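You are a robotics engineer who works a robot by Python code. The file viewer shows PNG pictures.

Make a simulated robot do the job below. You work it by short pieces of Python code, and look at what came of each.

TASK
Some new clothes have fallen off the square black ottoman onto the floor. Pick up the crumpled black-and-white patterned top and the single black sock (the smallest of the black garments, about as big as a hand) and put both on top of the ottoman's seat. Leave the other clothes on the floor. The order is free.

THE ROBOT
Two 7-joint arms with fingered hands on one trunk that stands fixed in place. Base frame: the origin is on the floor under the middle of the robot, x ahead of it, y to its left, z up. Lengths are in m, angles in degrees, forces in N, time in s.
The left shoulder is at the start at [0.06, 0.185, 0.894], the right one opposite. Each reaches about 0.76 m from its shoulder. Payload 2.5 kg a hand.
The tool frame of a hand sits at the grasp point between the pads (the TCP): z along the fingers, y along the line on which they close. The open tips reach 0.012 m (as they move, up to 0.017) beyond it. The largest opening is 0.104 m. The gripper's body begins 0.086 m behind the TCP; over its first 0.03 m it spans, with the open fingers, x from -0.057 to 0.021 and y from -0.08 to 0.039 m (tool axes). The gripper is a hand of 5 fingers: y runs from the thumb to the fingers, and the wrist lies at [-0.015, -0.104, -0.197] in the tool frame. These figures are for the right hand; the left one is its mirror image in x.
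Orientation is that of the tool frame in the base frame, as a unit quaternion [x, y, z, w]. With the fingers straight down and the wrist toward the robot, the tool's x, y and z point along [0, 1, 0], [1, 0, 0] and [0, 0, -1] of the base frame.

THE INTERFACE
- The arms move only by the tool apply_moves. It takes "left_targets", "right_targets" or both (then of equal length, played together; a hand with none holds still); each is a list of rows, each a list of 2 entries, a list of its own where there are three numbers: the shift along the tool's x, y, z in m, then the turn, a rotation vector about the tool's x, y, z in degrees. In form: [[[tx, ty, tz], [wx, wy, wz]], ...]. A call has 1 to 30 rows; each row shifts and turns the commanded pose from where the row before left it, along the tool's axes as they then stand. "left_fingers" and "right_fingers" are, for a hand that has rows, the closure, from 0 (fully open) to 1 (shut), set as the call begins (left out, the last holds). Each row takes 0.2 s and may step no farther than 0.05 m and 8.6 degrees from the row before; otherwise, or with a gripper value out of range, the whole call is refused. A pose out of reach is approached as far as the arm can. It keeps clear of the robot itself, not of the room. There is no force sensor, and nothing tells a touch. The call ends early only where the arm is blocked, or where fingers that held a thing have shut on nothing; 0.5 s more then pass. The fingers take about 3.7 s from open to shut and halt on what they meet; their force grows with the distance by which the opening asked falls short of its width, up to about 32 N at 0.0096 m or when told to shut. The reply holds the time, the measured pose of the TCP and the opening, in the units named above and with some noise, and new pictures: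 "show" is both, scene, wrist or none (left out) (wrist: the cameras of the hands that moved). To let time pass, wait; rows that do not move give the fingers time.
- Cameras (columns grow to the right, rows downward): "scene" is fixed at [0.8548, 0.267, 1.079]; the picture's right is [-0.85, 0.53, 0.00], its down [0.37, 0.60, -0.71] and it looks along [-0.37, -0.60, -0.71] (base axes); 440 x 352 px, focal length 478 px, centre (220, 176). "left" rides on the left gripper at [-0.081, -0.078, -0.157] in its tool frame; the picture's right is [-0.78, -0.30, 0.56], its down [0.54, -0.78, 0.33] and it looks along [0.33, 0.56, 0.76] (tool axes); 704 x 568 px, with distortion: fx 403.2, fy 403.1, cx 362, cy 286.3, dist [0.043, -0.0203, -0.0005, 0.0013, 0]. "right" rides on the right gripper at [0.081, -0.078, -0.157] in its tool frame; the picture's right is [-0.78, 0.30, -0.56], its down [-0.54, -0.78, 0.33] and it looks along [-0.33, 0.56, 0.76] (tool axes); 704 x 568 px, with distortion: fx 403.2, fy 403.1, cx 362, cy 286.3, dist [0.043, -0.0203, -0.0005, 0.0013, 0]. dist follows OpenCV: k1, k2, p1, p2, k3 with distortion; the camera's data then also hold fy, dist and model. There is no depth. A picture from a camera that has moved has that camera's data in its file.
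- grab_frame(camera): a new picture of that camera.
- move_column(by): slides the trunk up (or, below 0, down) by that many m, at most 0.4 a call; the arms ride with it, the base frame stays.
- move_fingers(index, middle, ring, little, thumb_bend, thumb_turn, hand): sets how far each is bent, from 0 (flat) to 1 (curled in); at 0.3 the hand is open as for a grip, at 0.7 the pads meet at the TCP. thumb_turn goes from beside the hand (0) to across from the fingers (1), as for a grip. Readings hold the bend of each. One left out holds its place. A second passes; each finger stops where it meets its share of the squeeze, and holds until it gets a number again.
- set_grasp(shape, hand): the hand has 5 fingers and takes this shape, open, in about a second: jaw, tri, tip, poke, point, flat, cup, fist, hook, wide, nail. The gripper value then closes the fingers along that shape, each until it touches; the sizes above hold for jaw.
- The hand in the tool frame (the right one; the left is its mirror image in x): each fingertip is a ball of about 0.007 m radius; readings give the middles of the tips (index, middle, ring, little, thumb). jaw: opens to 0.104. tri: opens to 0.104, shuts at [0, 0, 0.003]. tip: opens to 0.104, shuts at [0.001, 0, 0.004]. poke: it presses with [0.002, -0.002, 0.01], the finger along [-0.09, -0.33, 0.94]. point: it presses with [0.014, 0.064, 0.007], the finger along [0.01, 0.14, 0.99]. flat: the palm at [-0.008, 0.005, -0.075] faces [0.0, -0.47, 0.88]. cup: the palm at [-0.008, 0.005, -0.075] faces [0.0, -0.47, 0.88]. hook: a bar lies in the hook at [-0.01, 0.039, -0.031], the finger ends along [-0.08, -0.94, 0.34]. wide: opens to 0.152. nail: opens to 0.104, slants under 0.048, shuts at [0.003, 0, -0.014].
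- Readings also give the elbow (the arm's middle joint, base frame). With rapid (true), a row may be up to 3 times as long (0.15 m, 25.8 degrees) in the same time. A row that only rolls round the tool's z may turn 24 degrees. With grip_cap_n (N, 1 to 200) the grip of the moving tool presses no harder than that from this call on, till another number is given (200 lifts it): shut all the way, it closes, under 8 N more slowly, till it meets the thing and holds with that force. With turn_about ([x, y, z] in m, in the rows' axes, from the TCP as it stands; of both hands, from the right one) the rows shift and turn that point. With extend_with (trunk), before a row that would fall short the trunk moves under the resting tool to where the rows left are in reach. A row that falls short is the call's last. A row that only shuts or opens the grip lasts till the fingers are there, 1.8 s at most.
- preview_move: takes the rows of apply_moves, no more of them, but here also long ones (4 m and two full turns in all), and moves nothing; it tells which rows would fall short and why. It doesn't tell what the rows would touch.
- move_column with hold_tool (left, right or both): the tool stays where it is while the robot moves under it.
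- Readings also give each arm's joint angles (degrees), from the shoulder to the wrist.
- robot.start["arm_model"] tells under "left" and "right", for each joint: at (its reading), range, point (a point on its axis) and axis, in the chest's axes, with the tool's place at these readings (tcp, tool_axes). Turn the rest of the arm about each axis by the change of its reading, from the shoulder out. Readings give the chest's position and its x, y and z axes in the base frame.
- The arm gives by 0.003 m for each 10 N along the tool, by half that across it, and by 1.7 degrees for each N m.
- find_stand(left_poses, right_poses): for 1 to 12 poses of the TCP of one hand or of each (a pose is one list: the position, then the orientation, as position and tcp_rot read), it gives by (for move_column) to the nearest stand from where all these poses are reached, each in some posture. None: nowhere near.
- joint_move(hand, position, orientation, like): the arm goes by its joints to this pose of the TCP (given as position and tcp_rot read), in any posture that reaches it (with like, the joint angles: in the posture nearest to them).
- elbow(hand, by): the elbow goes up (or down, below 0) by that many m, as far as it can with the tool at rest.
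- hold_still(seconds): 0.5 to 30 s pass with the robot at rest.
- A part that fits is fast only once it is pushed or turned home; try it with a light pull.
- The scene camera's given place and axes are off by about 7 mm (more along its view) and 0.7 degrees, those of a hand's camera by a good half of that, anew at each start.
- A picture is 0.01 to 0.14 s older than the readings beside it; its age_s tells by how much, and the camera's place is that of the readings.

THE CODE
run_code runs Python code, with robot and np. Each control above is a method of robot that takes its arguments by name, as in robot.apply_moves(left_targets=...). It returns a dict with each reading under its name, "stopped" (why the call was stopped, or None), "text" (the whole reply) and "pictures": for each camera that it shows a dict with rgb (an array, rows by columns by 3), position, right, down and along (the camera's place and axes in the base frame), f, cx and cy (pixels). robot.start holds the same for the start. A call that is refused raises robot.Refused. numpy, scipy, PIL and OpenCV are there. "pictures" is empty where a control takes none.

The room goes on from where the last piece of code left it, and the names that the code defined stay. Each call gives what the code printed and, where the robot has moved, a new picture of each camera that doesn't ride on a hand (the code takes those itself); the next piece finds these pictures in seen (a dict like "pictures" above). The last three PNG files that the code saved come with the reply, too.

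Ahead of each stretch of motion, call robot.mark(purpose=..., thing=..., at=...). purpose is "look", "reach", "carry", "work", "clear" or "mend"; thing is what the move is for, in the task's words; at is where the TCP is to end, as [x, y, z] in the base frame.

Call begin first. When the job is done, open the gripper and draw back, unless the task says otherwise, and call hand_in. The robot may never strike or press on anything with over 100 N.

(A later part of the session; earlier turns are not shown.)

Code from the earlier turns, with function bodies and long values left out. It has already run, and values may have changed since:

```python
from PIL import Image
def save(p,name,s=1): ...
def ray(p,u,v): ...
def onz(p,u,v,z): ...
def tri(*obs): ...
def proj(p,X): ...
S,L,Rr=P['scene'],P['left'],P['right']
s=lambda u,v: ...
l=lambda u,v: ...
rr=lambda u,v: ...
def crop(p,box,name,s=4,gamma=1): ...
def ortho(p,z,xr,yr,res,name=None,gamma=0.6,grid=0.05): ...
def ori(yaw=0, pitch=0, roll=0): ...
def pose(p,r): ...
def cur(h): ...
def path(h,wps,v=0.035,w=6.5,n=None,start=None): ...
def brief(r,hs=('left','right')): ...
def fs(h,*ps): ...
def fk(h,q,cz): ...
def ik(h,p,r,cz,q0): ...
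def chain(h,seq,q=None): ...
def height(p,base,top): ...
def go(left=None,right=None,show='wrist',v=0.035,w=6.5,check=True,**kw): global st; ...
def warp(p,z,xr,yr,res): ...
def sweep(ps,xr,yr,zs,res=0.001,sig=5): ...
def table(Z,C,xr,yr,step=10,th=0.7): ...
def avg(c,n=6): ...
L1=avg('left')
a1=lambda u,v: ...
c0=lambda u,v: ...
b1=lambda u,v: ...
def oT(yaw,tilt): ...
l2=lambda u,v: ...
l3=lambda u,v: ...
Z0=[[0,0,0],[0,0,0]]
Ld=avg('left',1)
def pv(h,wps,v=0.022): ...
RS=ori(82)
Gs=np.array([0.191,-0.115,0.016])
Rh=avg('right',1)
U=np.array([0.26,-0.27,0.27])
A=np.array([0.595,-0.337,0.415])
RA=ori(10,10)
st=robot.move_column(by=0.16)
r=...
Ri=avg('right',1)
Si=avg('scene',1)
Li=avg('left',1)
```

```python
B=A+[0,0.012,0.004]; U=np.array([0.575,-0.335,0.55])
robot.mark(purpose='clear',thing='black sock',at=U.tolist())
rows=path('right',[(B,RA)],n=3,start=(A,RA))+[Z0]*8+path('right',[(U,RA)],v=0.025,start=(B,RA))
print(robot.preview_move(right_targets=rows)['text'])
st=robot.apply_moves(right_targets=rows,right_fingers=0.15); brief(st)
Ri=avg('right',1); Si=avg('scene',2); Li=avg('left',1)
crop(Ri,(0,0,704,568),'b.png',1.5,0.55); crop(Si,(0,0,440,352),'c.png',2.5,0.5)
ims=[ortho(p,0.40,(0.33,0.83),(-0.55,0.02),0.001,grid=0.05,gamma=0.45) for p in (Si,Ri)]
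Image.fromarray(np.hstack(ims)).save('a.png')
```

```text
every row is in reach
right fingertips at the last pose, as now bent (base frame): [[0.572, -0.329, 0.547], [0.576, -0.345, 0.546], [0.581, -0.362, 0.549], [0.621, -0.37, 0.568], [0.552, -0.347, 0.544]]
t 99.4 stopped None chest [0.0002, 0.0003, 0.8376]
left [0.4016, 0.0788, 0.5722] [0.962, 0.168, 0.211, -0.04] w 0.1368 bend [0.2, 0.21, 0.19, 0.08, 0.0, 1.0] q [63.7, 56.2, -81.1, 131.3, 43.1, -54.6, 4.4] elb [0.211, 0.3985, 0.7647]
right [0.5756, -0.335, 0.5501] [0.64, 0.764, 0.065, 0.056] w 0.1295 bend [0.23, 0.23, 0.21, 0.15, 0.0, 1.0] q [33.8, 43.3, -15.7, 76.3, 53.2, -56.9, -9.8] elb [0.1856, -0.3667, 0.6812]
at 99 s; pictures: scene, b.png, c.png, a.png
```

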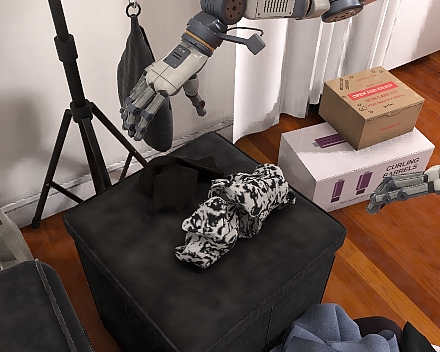

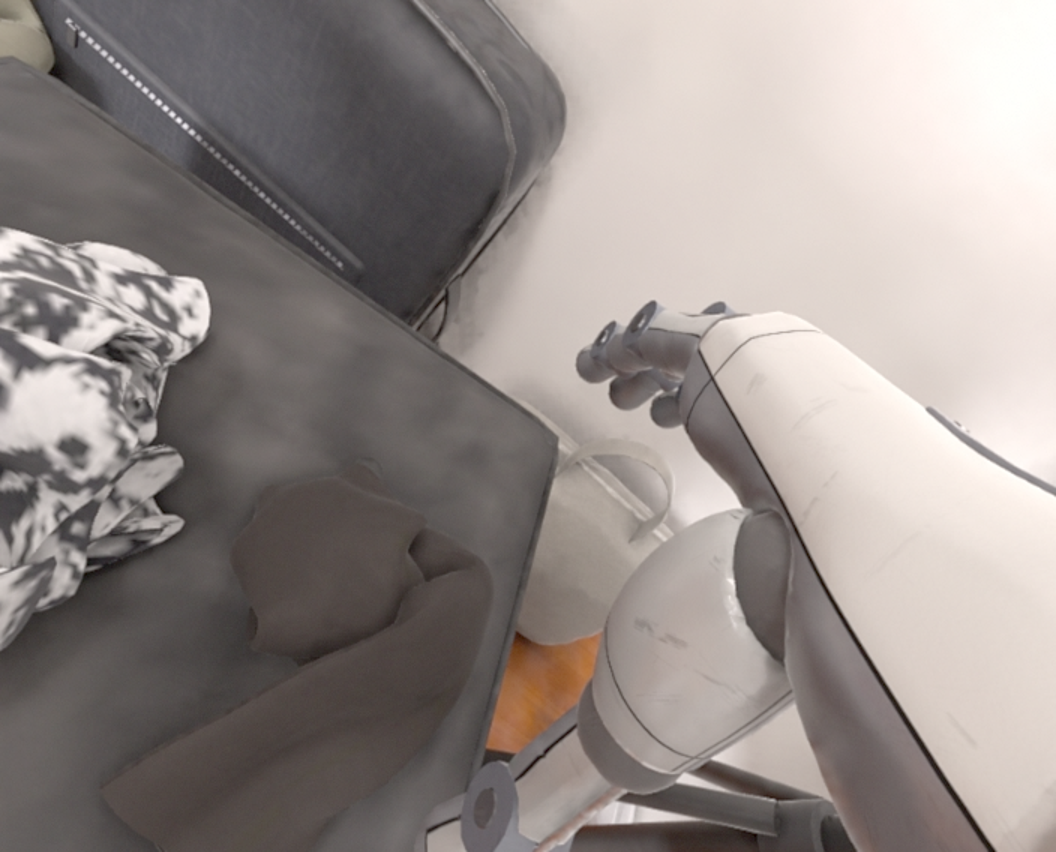

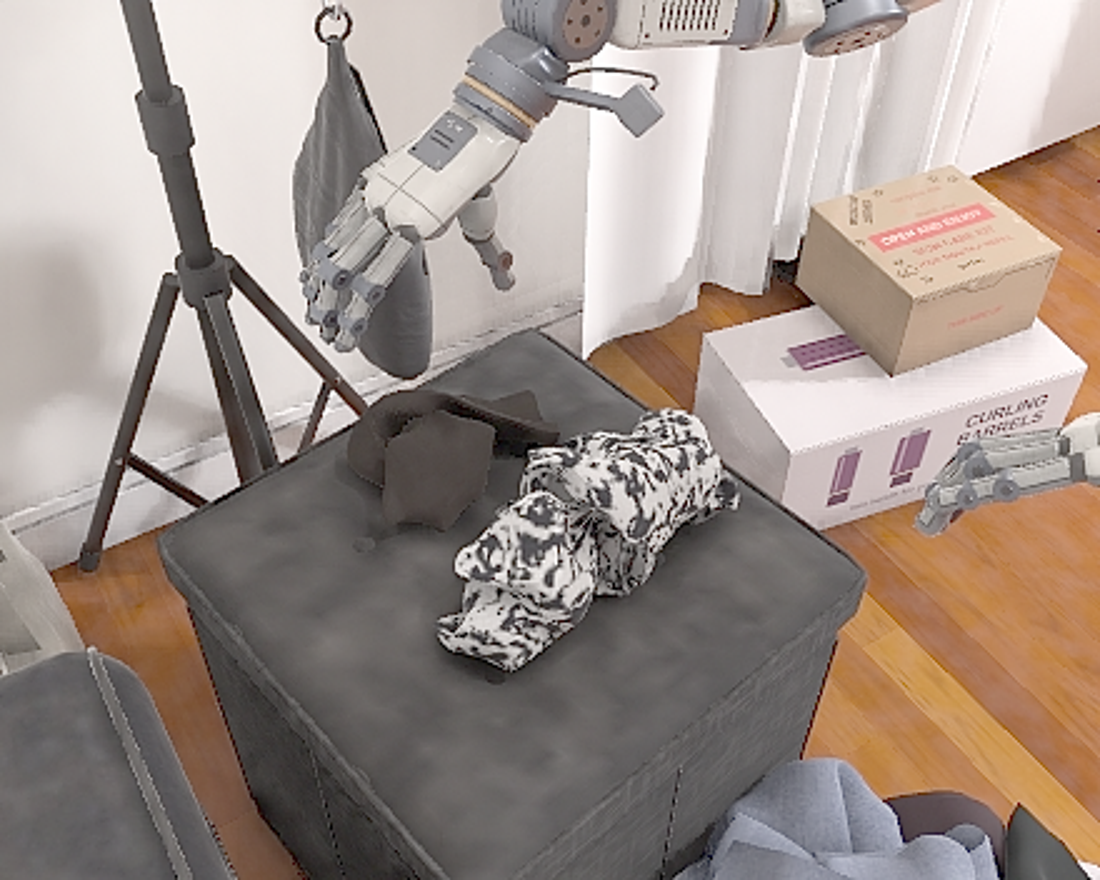

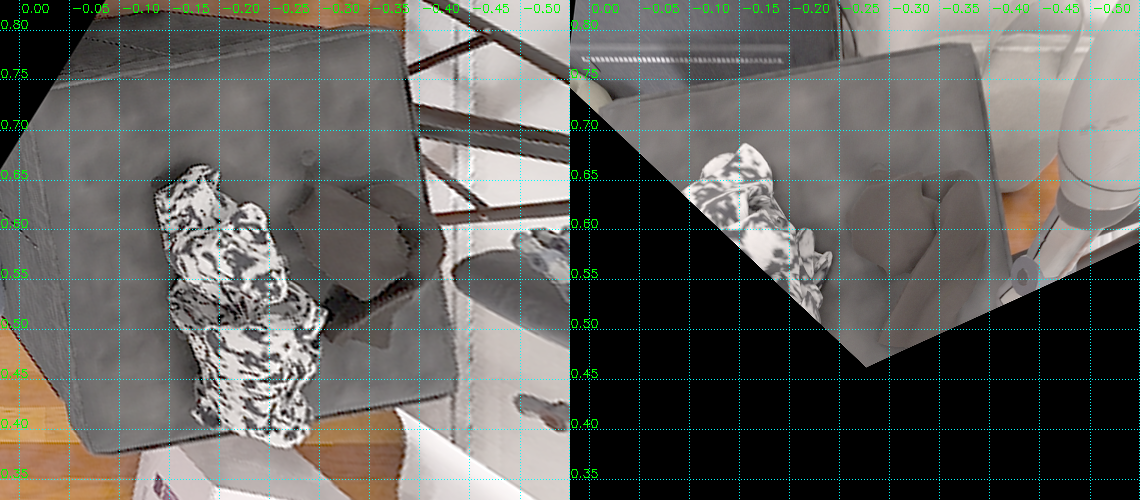

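```python
U=np.array([0.39,-0.33,0.58])
robot.mark(purpose='clear',thing='black sock',at=U.tolist())
r=go(right=[(U,RA)],v=0.035,right_fingers=0.0)
Rj=avg('right',1); Sj=avg('scene',2); Lj=avg('left',1)
crop(Rj,(0,0,704,568),'b.png',1.5,0.55)
g=lambda p:((p['rgb']/255.)**0.55*255).astype('uint8')
Image.fromarray(np.hstack([g(S),g(Sj)])).resize((1760,704),Image.LANCZOS).save('c.png')
print('blue fold now',tri((Lj,952/1.5,603/1.5),(Ld,762/1.5,775/1.5)),'start',tri(l(778,672),(L1,590/1.5,597/1.5)))
print('black tip shift',onz(*s(1016,797),0.19)-onz(Sj,290+705/6,200+728/6,0.19))
```

```text
t 101.6 stopped None chest [0.0002, 0.0003, 0.8376]
right [0.3903, -0.3295, 0.5799] [0.64, 0.763, 0.07, 0.055] w 0.1519 bend [0.14, 0.16, 0.13, 0.01, 0.0, 1.0] q [-27.6, 54.6, 30.1, 124.6, 59.9, -57.9, 3.9] elb [0.0073, -0.4126, 0.6973]
blue fold now (array([ 0.5541,  0.1329, -0.0192]), [0.0036, 0.0036]) start (array([0.3717, 0.0723, 0.2402]), [0.0017, 0.0017])
black tip shift [-0.0023 -0.0051  0.    ]
at 102 s; pictures: scene, b.png, c.png
```

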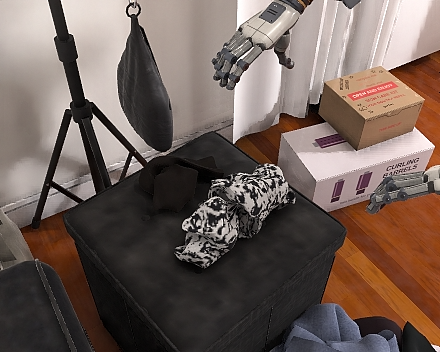

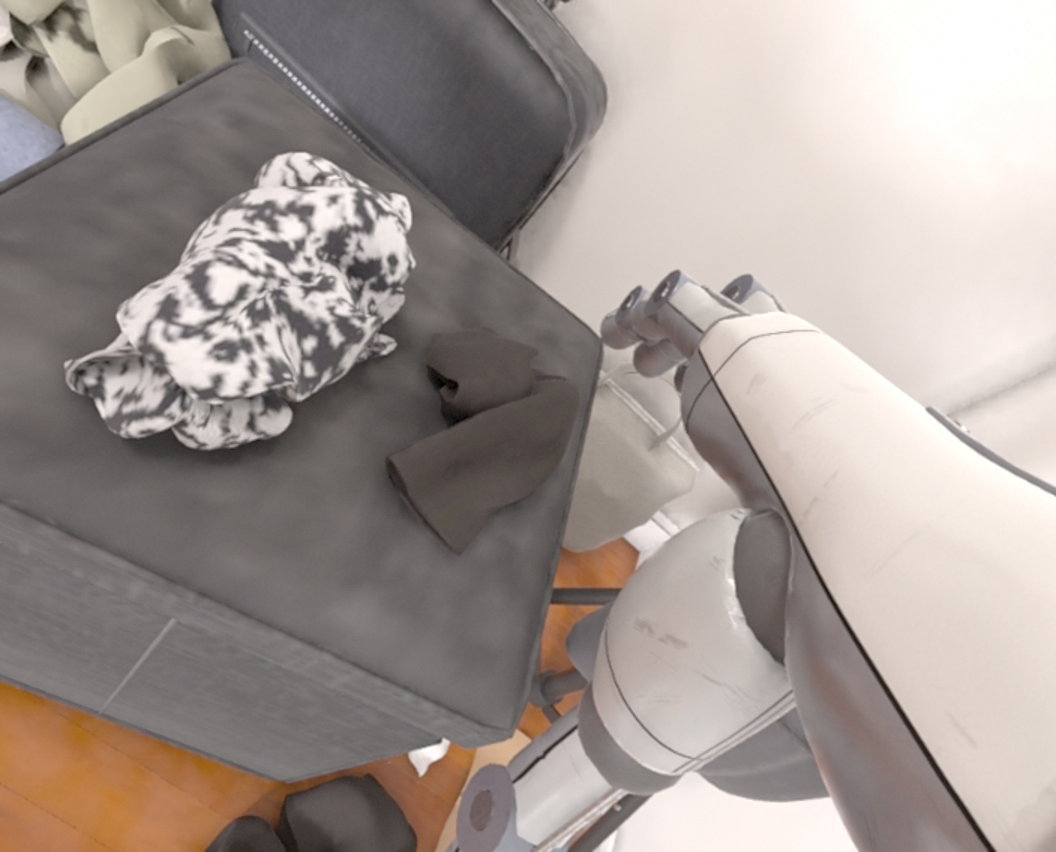

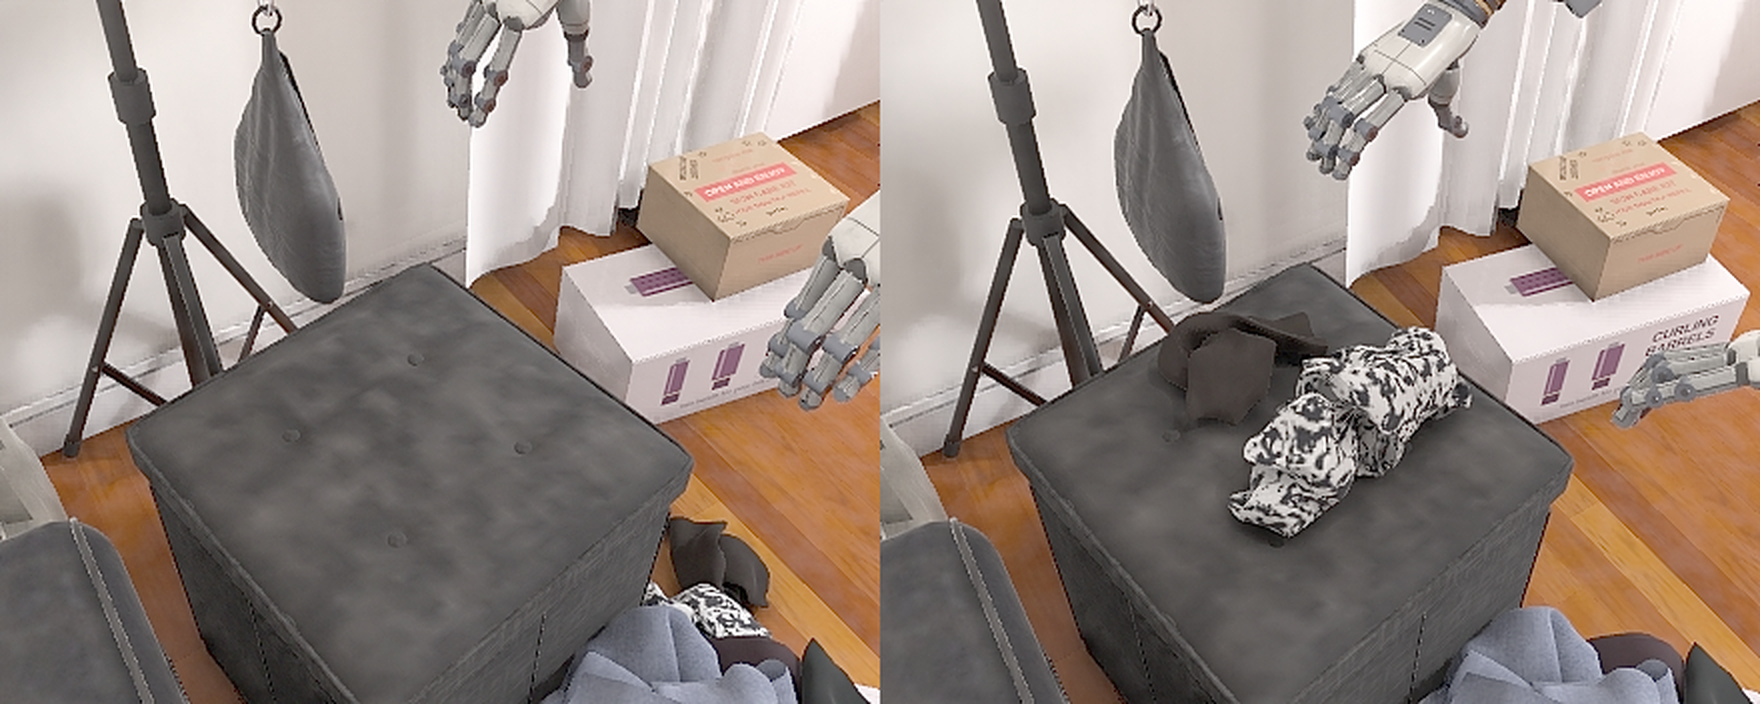

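Request:
hand_in()

```text
Handed in.
```

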